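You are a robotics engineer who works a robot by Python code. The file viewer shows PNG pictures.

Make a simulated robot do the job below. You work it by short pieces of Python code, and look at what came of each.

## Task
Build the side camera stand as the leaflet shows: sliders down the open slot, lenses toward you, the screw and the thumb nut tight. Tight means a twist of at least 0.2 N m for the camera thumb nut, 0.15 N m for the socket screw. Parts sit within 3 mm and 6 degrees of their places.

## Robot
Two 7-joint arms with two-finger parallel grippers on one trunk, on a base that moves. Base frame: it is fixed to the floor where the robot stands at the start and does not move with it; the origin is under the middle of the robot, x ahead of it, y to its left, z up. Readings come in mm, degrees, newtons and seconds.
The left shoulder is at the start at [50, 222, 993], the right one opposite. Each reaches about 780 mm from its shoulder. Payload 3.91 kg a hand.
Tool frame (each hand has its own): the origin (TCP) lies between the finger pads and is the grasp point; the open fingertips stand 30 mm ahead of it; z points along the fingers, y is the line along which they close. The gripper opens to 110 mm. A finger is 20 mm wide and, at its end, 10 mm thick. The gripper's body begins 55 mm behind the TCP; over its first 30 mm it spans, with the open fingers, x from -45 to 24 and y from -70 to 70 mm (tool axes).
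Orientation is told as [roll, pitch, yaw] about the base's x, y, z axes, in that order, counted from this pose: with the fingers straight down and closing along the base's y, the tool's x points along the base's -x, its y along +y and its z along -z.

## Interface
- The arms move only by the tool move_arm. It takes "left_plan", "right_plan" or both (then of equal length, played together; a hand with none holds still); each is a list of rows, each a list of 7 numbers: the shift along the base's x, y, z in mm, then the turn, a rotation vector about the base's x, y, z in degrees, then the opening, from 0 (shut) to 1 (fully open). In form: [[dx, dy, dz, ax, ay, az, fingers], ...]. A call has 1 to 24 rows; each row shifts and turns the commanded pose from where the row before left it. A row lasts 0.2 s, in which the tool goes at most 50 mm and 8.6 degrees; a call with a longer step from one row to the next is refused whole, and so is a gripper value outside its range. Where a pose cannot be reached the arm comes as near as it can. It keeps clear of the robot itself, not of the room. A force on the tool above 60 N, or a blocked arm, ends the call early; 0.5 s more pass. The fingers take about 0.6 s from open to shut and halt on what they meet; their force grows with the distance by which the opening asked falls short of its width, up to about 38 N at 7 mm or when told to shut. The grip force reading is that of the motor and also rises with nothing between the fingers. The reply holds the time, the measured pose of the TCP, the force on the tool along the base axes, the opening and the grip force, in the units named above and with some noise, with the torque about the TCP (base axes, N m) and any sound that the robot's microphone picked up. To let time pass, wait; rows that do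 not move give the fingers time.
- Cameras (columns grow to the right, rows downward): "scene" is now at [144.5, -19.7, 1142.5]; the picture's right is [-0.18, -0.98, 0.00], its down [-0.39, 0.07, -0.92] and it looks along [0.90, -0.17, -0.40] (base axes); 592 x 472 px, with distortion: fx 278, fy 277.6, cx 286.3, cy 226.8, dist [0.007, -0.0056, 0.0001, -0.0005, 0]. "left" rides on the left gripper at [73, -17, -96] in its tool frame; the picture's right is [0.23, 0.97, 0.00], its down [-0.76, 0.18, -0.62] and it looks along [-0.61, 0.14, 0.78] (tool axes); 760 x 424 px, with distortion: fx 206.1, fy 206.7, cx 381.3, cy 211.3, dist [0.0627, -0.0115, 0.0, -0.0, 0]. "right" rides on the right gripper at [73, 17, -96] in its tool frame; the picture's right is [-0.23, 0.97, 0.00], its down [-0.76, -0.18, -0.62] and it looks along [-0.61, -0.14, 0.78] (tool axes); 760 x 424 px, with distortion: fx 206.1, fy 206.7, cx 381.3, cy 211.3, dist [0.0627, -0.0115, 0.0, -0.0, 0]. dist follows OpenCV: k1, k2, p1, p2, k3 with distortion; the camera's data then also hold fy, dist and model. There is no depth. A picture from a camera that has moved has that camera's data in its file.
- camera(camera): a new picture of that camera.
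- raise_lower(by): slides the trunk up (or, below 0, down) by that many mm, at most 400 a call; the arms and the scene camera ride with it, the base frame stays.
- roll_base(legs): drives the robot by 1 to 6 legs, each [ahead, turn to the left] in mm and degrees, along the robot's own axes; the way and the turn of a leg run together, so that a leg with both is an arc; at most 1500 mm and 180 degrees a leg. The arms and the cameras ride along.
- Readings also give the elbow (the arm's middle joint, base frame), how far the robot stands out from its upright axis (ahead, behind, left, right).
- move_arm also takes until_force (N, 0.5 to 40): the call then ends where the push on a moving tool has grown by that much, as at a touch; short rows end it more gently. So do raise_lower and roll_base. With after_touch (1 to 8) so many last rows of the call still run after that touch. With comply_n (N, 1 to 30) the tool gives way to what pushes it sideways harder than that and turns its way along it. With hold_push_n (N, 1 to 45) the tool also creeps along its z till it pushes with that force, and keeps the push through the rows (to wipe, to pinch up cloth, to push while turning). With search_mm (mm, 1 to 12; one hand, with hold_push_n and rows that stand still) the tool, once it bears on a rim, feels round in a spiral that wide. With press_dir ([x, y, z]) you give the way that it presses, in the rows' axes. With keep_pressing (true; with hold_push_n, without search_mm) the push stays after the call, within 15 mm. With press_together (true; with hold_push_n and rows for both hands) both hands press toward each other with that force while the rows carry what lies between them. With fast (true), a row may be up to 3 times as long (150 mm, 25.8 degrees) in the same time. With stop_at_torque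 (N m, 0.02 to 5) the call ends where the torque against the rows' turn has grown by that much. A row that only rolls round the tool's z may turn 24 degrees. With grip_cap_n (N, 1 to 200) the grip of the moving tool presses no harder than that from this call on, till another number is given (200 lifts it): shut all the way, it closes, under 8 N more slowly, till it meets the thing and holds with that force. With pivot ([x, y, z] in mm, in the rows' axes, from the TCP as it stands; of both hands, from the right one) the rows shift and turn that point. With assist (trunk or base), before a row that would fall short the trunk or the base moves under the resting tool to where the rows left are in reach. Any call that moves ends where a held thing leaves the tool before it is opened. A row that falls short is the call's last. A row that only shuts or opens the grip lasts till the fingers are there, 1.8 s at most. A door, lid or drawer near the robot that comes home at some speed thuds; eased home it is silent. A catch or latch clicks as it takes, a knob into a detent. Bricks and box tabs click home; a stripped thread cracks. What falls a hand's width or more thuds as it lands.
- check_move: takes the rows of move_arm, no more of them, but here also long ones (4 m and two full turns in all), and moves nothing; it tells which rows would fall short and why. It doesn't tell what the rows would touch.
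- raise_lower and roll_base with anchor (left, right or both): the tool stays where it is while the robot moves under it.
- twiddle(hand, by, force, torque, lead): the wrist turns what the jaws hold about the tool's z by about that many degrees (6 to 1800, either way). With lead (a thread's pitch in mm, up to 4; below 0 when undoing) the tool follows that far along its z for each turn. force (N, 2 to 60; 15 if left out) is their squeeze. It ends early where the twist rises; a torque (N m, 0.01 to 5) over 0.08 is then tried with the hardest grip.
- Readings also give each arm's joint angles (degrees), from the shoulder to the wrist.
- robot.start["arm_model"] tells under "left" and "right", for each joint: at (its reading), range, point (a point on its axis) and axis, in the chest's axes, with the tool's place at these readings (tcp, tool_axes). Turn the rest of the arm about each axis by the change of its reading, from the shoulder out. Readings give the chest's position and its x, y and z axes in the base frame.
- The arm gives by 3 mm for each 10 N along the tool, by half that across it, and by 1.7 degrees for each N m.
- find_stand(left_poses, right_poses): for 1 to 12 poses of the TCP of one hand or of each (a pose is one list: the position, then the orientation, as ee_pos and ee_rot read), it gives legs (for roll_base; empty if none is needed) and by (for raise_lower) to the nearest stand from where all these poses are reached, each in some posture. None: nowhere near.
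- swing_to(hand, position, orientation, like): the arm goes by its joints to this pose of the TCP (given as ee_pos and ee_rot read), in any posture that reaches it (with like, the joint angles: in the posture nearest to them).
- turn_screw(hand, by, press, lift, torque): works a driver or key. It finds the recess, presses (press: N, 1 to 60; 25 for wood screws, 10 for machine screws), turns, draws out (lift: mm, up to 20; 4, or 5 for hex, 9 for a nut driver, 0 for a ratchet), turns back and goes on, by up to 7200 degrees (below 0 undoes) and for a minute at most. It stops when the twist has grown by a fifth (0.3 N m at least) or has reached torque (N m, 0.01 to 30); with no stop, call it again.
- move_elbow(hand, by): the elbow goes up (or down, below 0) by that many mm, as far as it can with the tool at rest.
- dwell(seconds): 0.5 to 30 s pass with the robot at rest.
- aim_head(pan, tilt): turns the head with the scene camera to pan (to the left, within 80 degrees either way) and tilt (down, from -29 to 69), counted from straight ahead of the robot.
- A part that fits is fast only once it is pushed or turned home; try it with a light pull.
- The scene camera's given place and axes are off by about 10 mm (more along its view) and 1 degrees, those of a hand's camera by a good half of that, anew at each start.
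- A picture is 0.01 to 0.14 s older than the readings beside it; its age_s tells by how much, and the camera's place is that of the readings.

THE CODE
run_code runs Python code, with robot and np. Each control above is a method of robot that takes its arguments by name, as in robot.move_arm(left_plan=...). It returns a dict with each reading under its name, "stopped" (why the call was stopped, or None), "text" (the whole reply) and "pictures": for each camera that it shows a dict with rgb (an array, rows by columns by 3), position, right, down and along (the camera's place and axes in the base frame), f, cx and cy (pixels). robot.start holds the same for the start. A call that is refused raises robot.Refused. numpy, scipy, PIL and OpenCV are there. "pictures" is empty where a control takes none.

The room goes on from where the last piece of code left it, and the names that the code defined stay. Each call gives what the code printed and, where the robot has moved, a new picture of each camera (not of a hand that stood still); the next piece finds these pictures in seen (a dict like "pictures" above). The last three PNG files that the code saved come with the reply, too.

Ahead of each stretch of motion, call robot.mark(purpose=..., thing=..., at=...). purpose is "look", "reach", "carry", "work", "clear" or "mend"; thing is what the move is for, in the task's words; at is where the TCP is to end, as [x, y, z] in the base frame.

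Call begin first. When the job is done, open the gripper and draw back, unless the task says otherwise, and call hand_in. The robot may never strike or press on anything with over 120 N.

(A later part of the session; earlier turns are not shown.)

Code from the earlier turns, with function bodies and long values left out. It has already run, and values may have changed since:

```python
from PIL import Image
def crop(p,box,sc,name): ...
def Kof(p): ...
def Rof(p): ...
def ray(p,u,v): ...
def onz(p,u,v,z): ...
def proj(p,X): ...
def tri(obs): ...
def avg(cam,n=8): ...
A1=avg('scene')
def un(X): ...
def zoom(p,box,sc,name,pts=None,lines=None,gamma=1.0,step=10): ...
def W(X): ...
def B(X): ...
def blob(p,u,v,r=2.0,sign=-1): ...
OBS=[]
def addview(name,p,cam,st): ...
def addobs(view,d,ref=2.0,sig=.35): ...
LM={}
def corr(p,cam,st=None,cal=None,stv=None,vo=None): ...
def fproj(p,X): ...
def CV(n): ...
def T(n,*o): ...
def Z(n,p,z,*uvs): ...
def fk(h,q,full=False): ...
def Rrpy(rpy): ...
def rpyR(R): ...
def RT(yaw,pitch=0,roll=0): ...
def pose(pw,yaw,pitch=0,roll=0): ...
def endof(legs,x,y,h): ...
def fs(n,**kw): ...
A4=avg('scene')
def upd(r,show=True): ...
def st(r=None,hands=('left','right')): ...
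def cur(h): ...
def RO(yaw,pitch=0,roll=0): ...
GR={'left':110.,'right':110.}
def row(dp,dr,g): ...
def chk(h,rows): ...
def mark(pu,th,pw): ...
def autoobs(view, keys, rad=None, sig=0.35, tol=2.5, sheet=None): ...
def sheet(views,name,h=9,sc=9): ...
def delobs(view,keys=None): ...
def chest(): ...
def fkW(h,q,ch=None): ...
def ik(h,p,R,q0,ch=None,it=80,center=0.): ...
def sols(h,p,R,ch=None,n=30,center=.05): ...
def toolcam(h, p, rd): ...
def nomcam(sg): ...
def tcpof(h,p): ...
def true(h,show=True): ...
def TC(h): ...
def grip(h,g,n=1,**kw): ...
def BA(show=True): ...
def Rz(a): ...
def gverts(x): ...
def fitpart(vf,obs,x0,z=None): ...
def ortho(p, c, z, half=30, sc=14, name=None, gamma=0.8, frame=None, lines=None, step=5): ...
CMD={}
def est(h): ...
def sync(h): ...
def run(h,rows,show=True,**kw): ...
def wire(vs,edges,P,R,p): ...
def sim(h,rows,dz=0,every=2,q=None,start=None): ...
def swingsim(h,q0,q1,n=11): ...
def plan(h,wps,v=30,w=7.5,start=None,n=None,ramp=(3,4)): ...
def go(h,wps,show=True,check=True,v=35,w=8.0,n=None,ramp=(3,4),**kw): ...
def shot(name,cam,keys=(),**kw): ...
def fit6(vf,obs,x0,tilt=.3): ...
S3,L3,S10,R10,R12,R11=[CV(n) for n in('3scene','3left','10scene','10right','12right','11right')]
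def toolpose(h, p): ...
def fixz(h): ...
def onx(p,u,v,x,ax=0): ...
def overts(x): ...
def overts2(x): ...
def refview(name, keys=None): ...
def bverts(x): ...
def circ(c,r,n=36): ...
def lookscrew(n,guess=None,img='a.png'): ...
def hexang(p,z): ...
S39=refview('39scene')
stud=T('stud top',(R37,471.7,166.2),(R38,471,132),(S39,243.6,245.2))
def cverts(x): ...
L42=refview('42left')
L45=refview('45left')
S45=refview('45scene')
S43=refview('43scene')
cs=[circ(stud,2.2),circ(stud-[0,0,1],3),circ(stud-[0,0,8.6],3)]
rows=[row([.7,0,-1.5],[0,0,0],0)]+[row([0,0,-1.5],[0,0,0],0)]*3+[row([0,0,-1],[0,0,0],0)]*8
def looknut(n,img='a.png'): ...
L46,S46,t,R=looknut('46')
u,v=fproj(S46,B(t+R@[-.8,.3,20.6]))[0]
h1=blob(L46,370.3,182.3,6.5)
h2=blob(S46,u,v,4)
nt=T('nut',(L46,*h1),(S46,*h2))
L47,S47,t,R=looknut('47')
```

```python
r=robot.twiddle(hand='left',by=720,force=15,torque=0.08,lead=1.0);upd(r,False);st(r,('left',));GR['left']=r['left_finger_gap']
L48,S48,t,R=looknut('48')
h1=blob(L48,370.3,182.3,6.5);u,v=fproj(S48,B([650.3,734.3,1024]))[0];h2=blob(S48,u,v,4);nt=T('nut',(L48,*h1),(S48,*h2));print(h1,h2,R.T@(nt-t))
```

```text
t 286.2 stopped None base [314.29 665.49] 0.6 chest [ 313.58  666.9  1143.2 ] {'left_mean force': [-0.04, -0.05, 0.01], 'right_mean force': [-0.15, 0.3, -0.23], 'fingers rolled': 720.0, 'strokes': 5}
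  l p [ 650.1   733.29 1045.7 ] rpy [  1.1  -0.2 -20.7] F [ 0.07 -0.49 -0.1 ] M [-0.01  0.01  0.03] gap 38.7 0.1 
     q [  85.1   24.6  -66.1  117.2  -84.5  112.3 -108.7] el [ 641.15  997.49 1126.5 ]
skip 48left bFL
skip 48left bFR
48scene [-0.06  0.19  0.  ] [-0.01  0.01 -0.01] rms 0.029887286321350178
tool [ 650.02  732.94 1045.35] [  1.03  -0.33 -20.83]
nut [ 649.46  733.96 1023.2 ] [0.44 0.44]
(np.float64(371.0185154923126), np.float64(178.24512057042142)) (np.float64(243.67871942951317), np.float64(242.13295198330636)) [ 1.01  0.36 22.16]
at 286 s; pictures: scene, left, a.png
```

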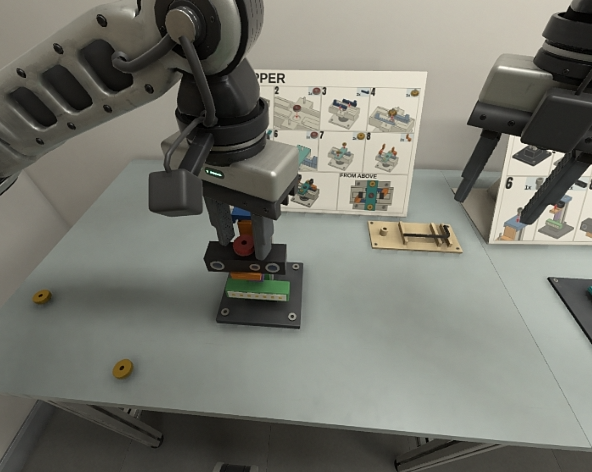

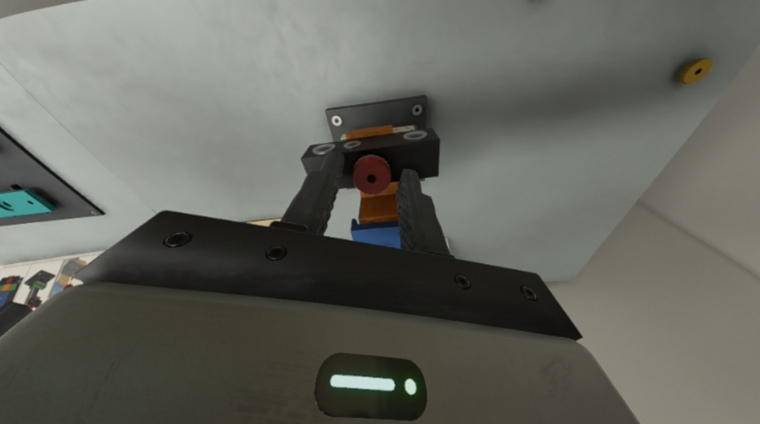

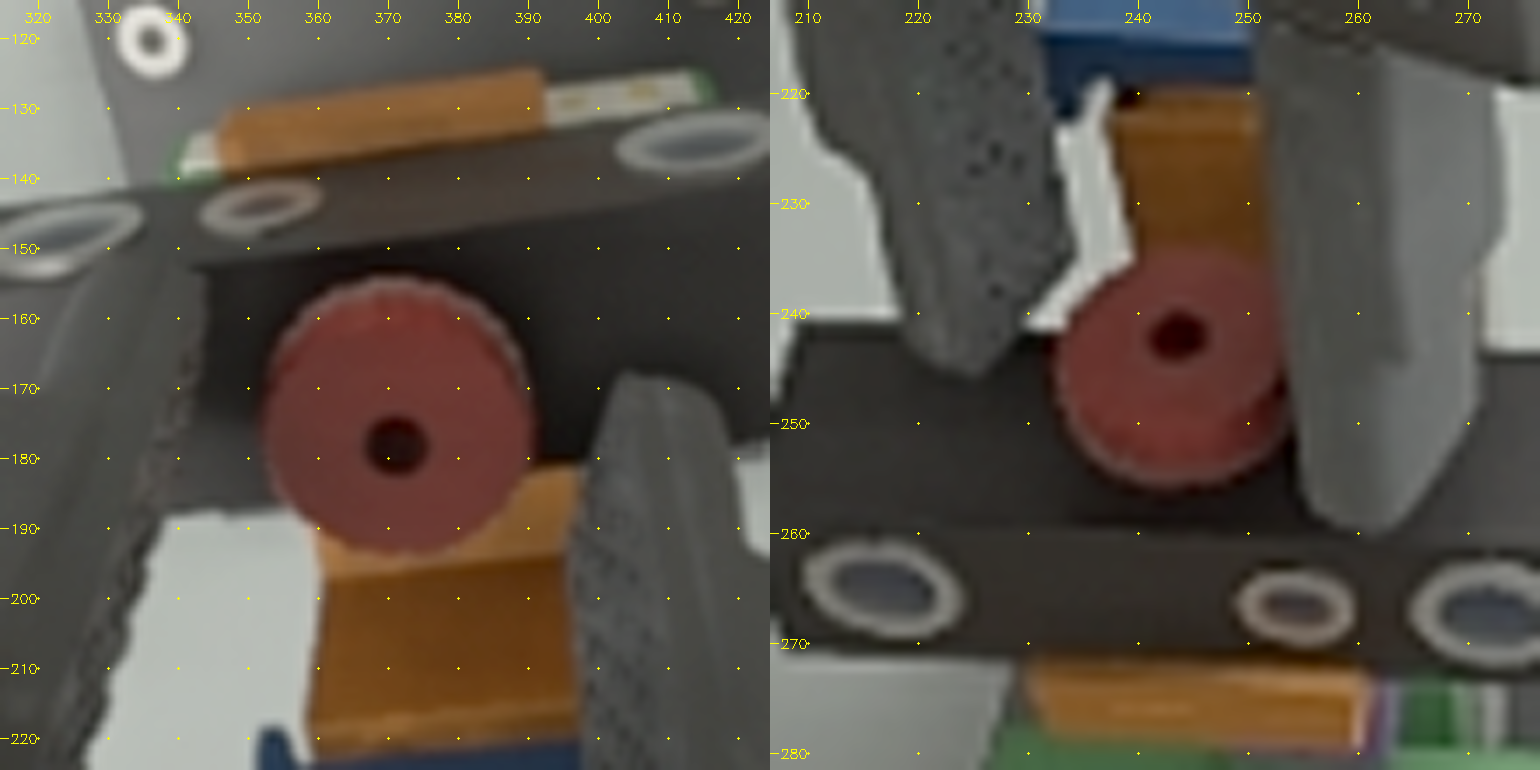

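```python
sync('left');p,R=CMD['left']
r=go('left',[([650.2,734.1,1043.9],RO(-20.8))],n=1,check=False)
r=robot.twiddle(hand='left',by=1440,force=15,torque=0.32,lead=1.0);upd(r,False);st(r,('left',));GR['left']=r['left_finger_gap']
L49,S49,t,R=looknut('49')
```

```text
t 286.9 stopped None base [314.29 665.49] 0.6 chest [ 313.86  666.76 1142.8 ] {"left joints allow a turn about the tool's z of": [60.0, -280.0]}
  l p [ 650.95  733.44 1043.2 ] rpy [ -0.4   0.2 -20.7] F [-0.78  0.63  0.4 ] M [0.01 0.04 0.03] gap 38.7 0.1 
     q [  84.9   25.4  -66.1  117.   -83.7  111.1 -109.5] el [ 636.3  1005.25 1127.  ]
     cmd [ 650.2  734.1 1043.9] [  0.    0.  -20.8] read-cmd [ 0.75 -0.66 -0.7 ] cam-cmd [ 1.35 -0.    1.78] [-0.28  0.37 -0.15]
t 319.1 stopped the twist at the wrist rose to the torque asked for base [314.29 665.49] 0.6 chest [ 313.65  666.83 1143.2 ] {'left_mean force': [-0.64, -0.89, -0.49], 'right_mean force': [0.12, -0.02, 0.18], 'fingers rolled': 522.0, 'strokes': 6}
  l p [ 650.37  736.26 1046.1 ] rpy [ 0.3  0.6 -4.4] F [-0.84 -0.71  0.1 ] M [ 0.   -0.03  0.  ] gap 39.5 0.2 
     q [ 84.2  24.8 -65.2 116.6 -84.  112.8 -93. ] el [ 640.35 1002.51 1126.1 ]
49left [-0.2   0.38  0.78] [-0.03 -0.02 -0.02] rms 0.07271359493112993
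49scene [-0.02  0.14 -0.03] [-0.01  0.01 -0.  ] rms 0.032592886668266964
tool [ 651.19  734.28 1046.2 ] [ 0.33  0.61 -4.53]
at 319 s; pictures: scene, left, a.png
```

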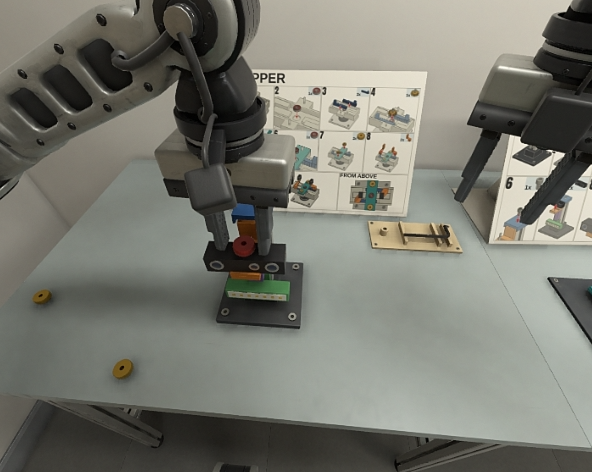

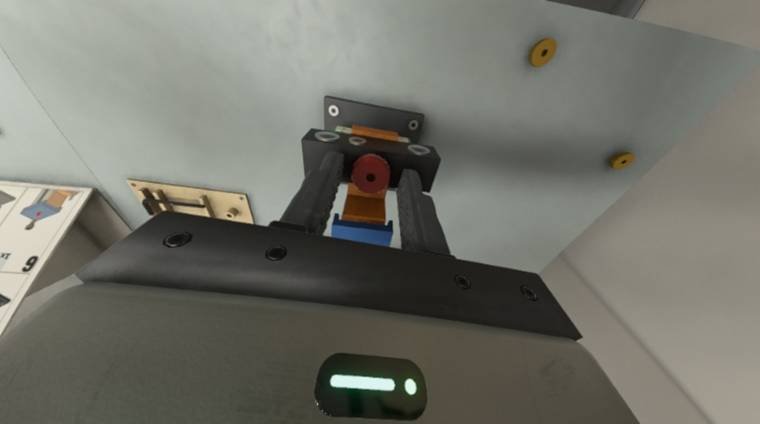

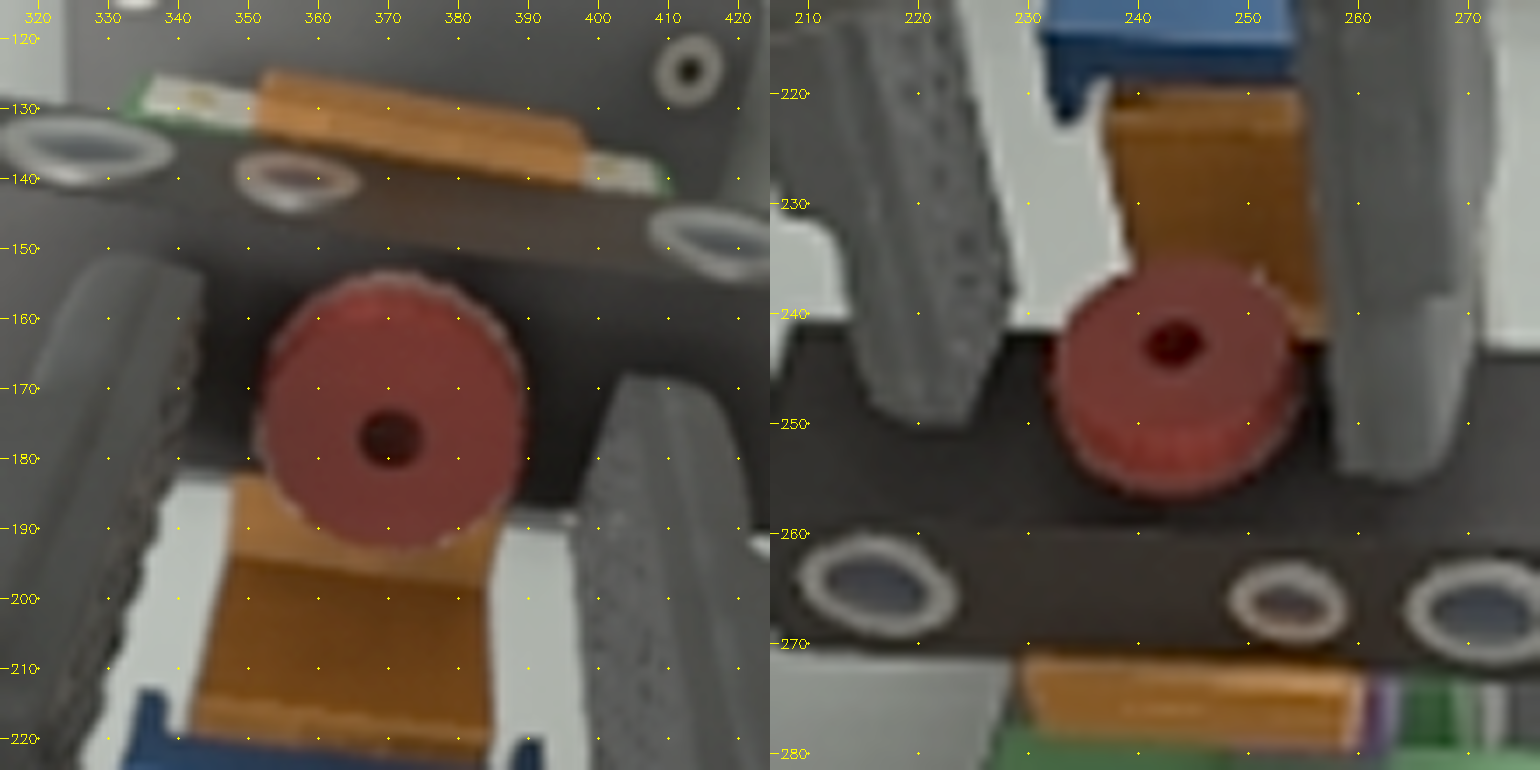

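```python
h1=blob(L49,370.4,177.3,6.5);h2=blob(S49,243.2,242.7,4);nt=T('nut',(L49,*h1),(S49,*h2))
zoom(L49,(290,115,450,205),9,'a.png',gamma=.55);zoom(S49,(192,225,298,290),13,'b.png',gamma=.55)
print('on the table: nut top',W(LM['red'])[2],'camera top',W(LM['cam'])[2])
```

```text
nut [ 650.28  734.42 1021.54] [0.06 0.06]
on the table: nut top 834.1316424075598 camera top 845.8143573335099
at 319 s; pictures: a.png, b.png
```

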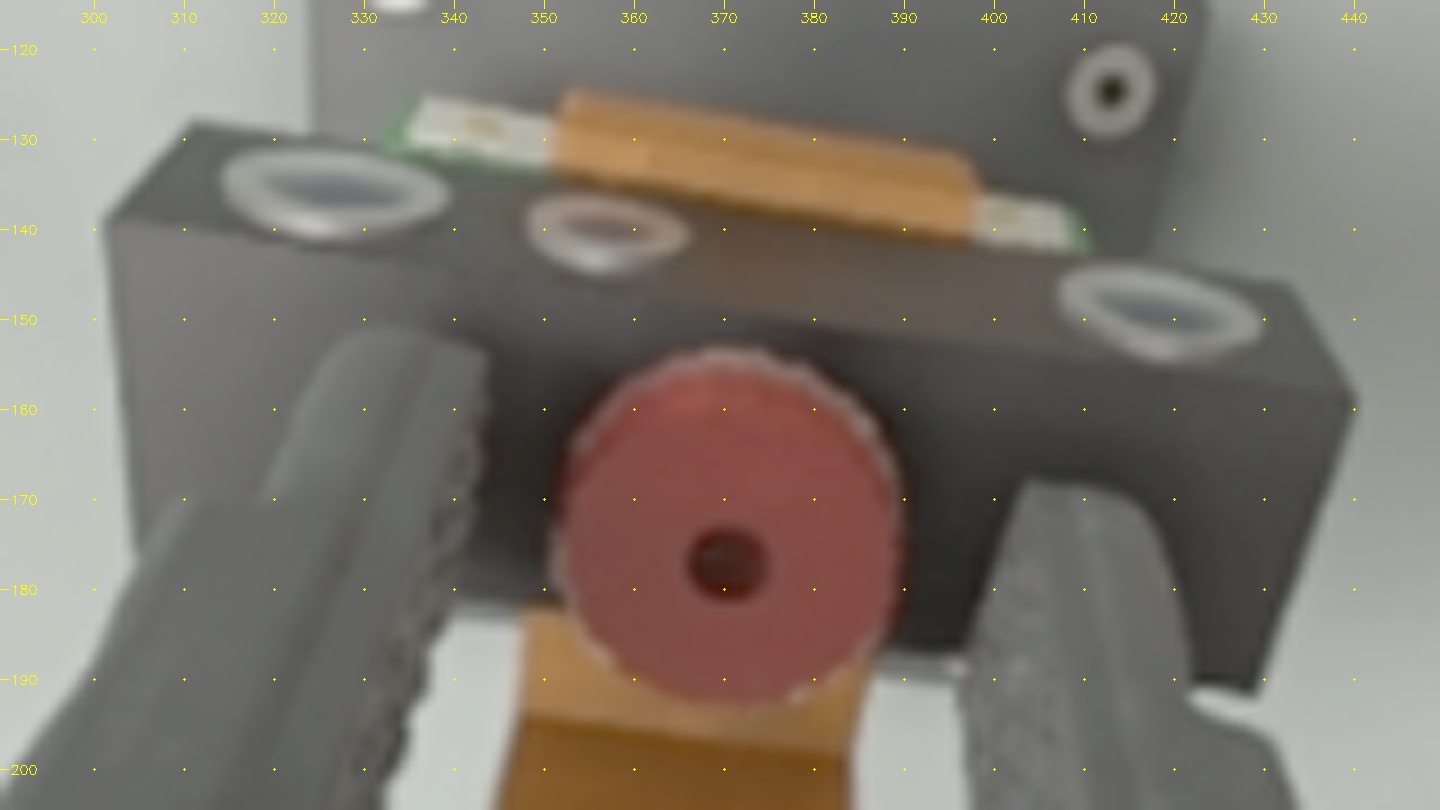

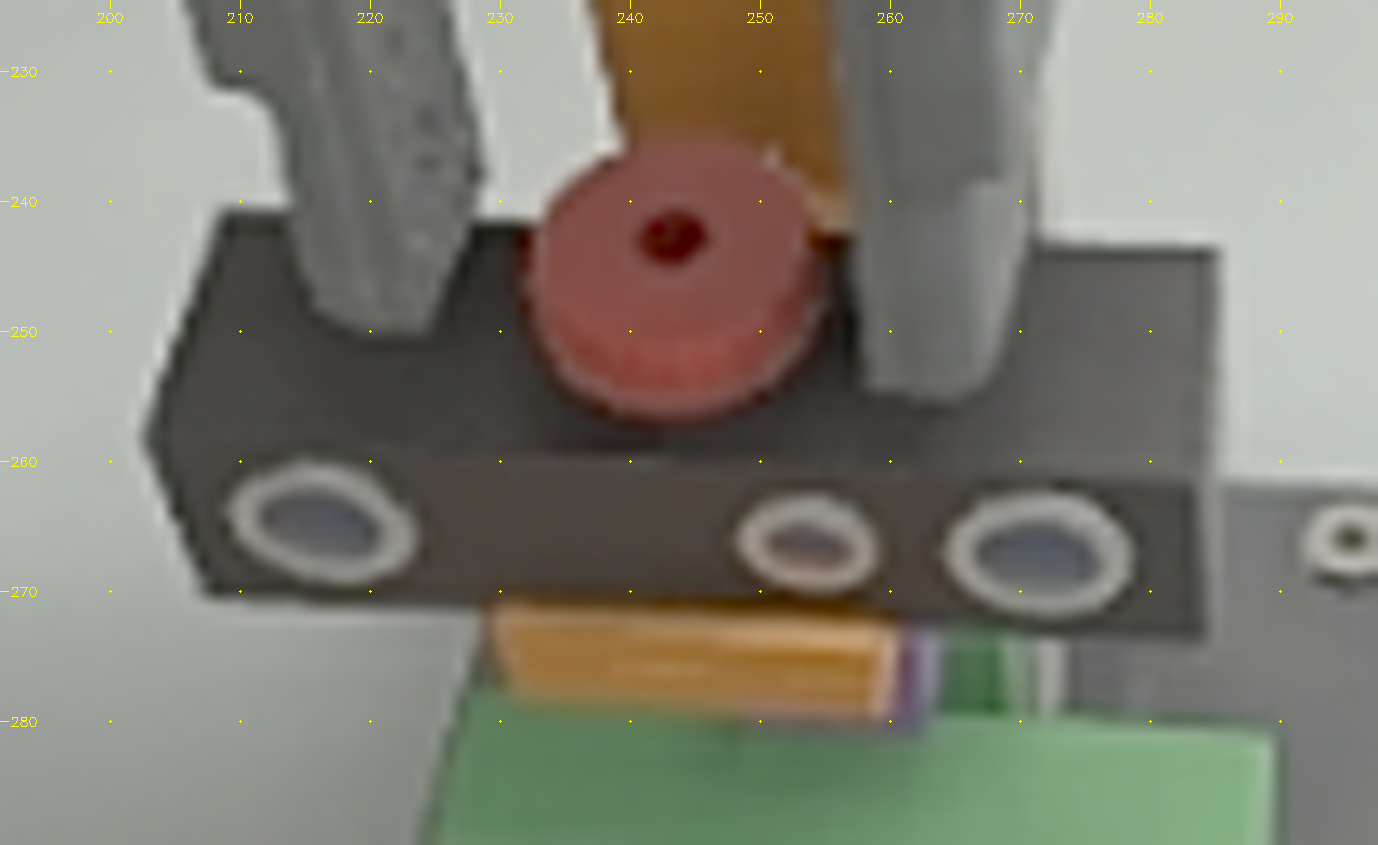

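```python
sync('left'); mark("clear","red thumb nut",[620,930,1090])
go('left',[([651,735,1075],None,55,14),([620,930,1090],RO(20),90,35)],ramp=(2,4))
S=shot('50scene','scene'); zoom(S,(190,130,370,360),5,'a.png',gamma=.7)
st()
```

```text
every row is in reach
t 321.6 stopped None base [314.29 665.49] 0.6 chest [ 313.65  666.83 1142.5 ] {"left joints allow a turn about the tool's z of": [70.0, -270.0]}
  l p [ 620.15  930.49 1090.  ] rpy [-0.3  0.  20.2] F [-0.14  0.28  0.6 ] M [-0.02  0.02  0.01] gap 88.5 0.0 
     q [103.   69.1 -73.1 127.6 -67.5 109.3 -97.3] el [ 478.15 1162.32 1176.9 ]
     cmd [ 620.  930. 1090.] [ 0.  0. 20.] read-cmd [0.15 0.49 0.  ] cam-cmd [-0.02  0.3   0.17] [-0.21 -0.02  0.06]
t 321.6 stopped None base [314.29 665.49] 0.6 chest [ 313.65  666.83 1142.5 ] {'right hand out of reach, approached as far as the arm can': 'row 17 (row 17: joint 4 at its end (1 is at the shoulder); short by 4.0 mm and 2.0 degrees)', "right joints allow a turn about the tool's z of": [90.0, -270.0], "left joints allow a turn about the tool's z of": [70.0, -270.0], 'left_mean force': [-0.64, -0.89, -0.49], 'right_mean force': [0.12, -0.02, 0.18], 'stopped in row 18 (right hand)': "the force on the tool changed by as much as was asked; the commanded pose now lies on the row's line, as far along as the tool got", 'stopped in row 18 (left hand)': "the force on the tool changed by as much as was asked; the commanded pose now lies on the row's line, as far along as the tool got", 'stopped in row 3 (left hand)': "the force on the tool changed by as much as was asked; the commanded pose now lies on the row's line, as far along as the tool got", 'stopped in row 15 (left hand)': "the force on the tool changed by as much as was asked; the commanded pose now lies on the row's line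, as far along as the tool got", 'stopped in row 11 (right hand)': "the force on the tool changed by as much as was asked; the commanded pose now lies on the row's line, as far along as the tool got", 'stopped in row 12 (right hand)': "the force on the tool changed by as much as was asked; the commanded pose now lies on the row's line, as far along as the tool got", 'fingers rolled': 522.0, 'strokes': 6, 'stopped in row 19 (left hand)': "the force on the tool changed by as much as was asked; the commanded pose now lies on the row's line, as far along as the tool got"}
  l p [ 620.15  930.49 1090.  ] rpy [-0.3  0.  20.2] F [-0.14  0.28  0.6 ] M [-0.02  0.02  0.01] gap 88.5 0.0 
     q [103.   69.1 -73.1 127.6 -67.5 109.3 -97.3] el [ 478.15 1162.32 1176.9 ]
  r p [ 680.69  468.78 1096.3 ] rpy [ -0.1  -0.3 149.6] F [0.35 0.36 0.1 ] M [ 0.02 -0.02 -0.03] gap 50.7 0.0 
     q [ 134.1   50.3 -113.9  115.5  -60.8   89.2   90. ] el [ 520.3   228.37 1279.6 ]
at 322 s; pictures: scene, left, a.png
```

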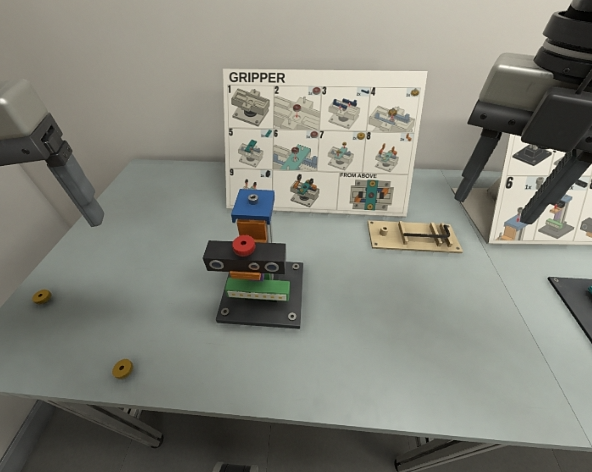

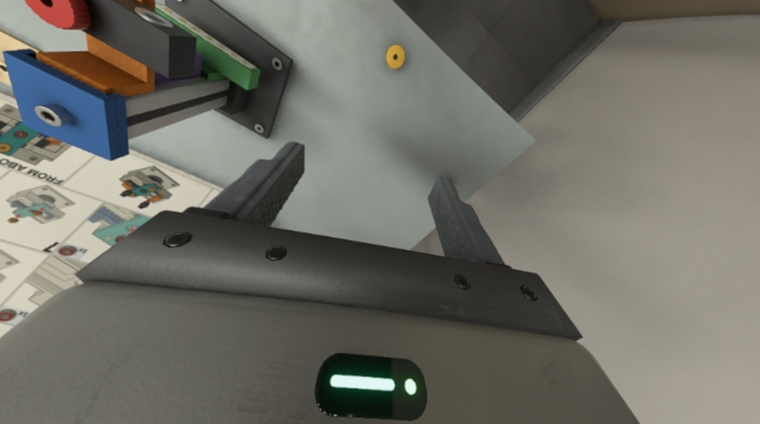

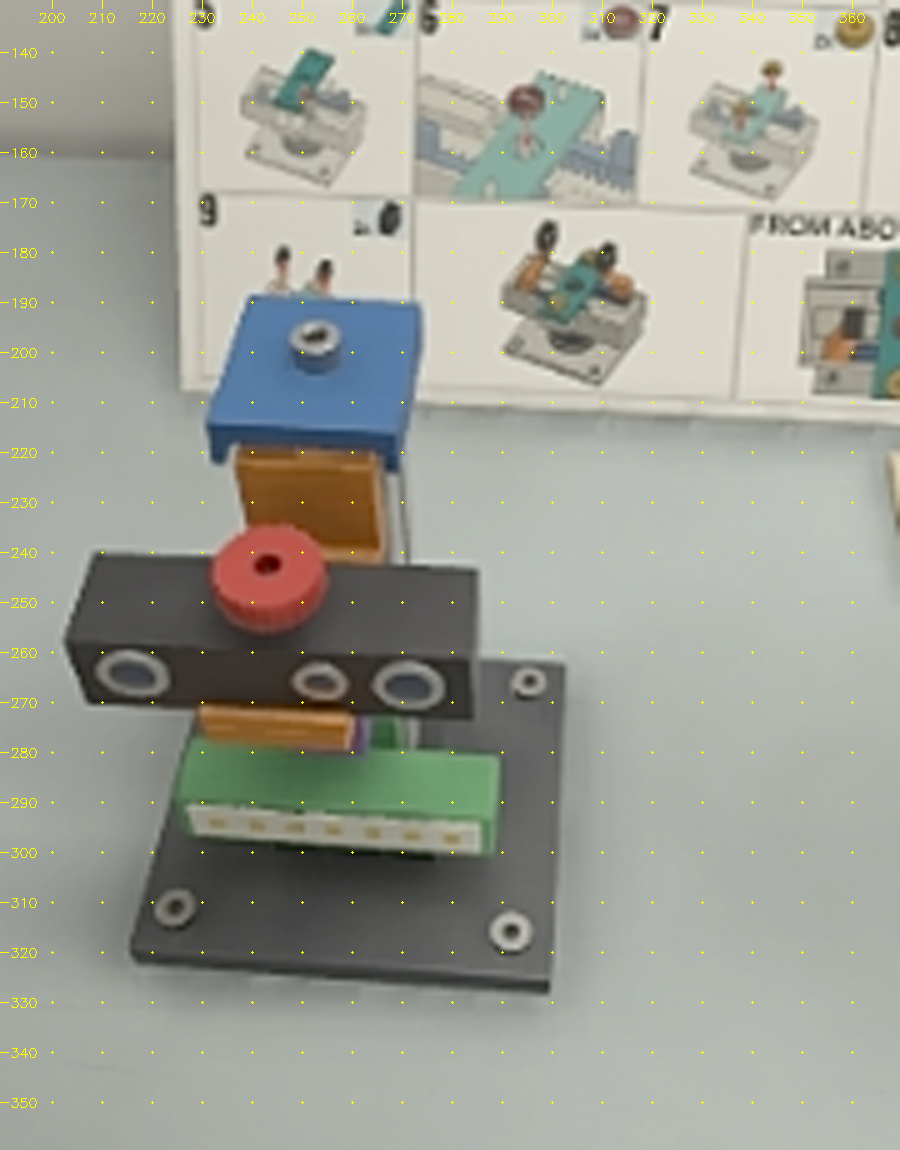

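```python
from PIL import Image
for n,p in (('a.png',A1),('b.png',S3),('c.png',A4)):
    im_=np.clip(p['rgb'],0,255).astype('uint8')
    print(n,im_.shape)
    I=Image.fromarray(im_)
    I.resize((1184,int(1184*I.height/I.width)),Image.LANCZOS).save(n)
```

```text
a.png (472, 592, 3)
b.png (472, 592, 3)
c.png (472, 592, 3)
at 322 s; pictures: a.png, b.png, c.png
```

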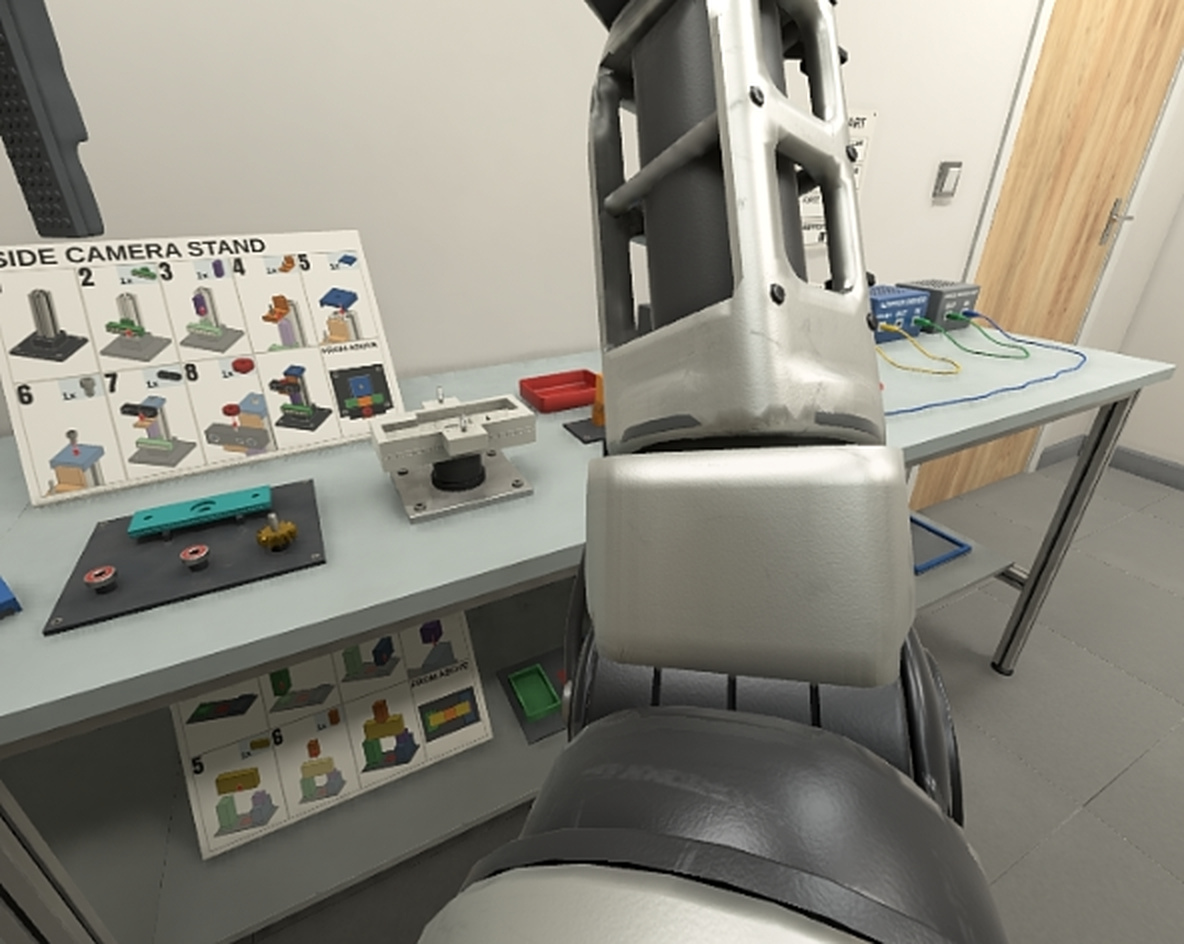

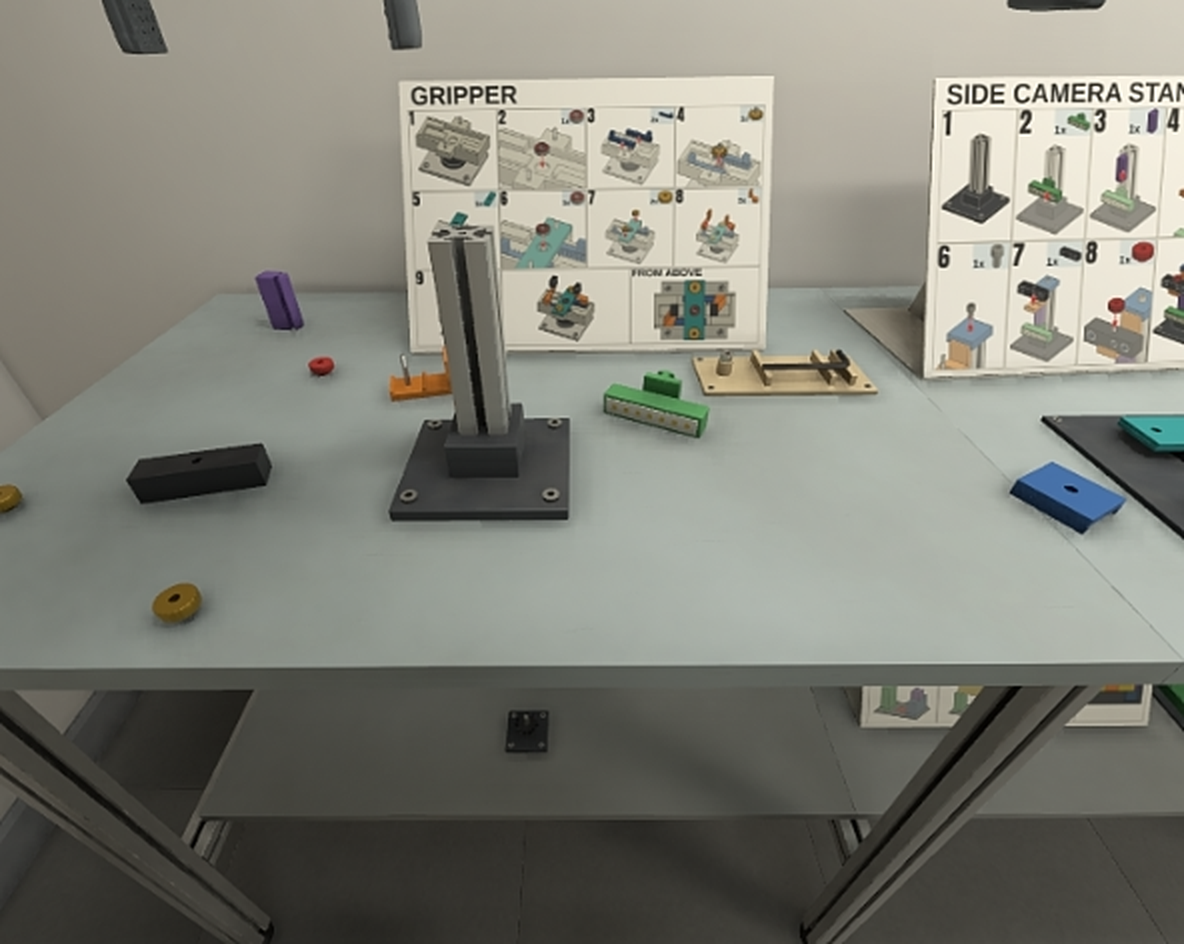

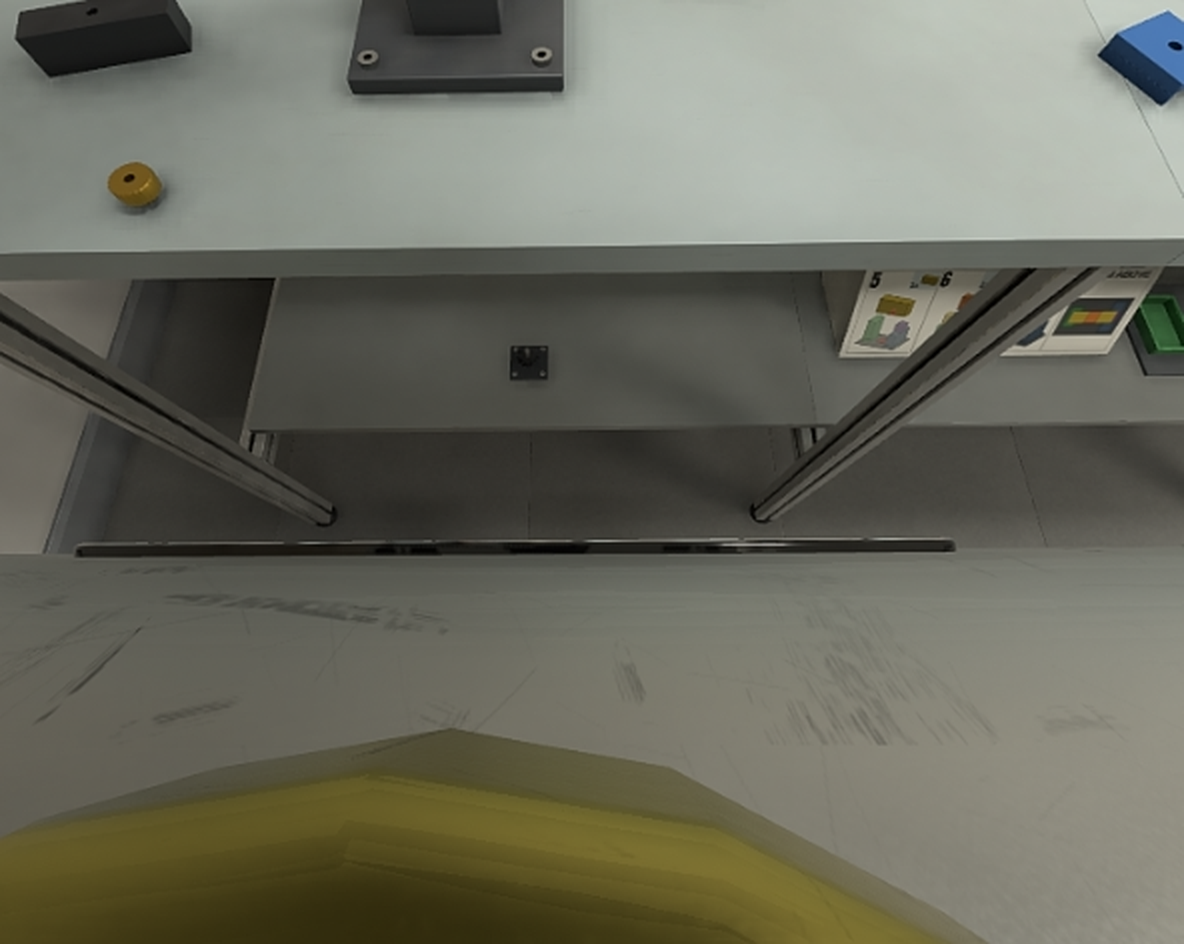

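Request:
hand_in()

```text
Handed in.
```

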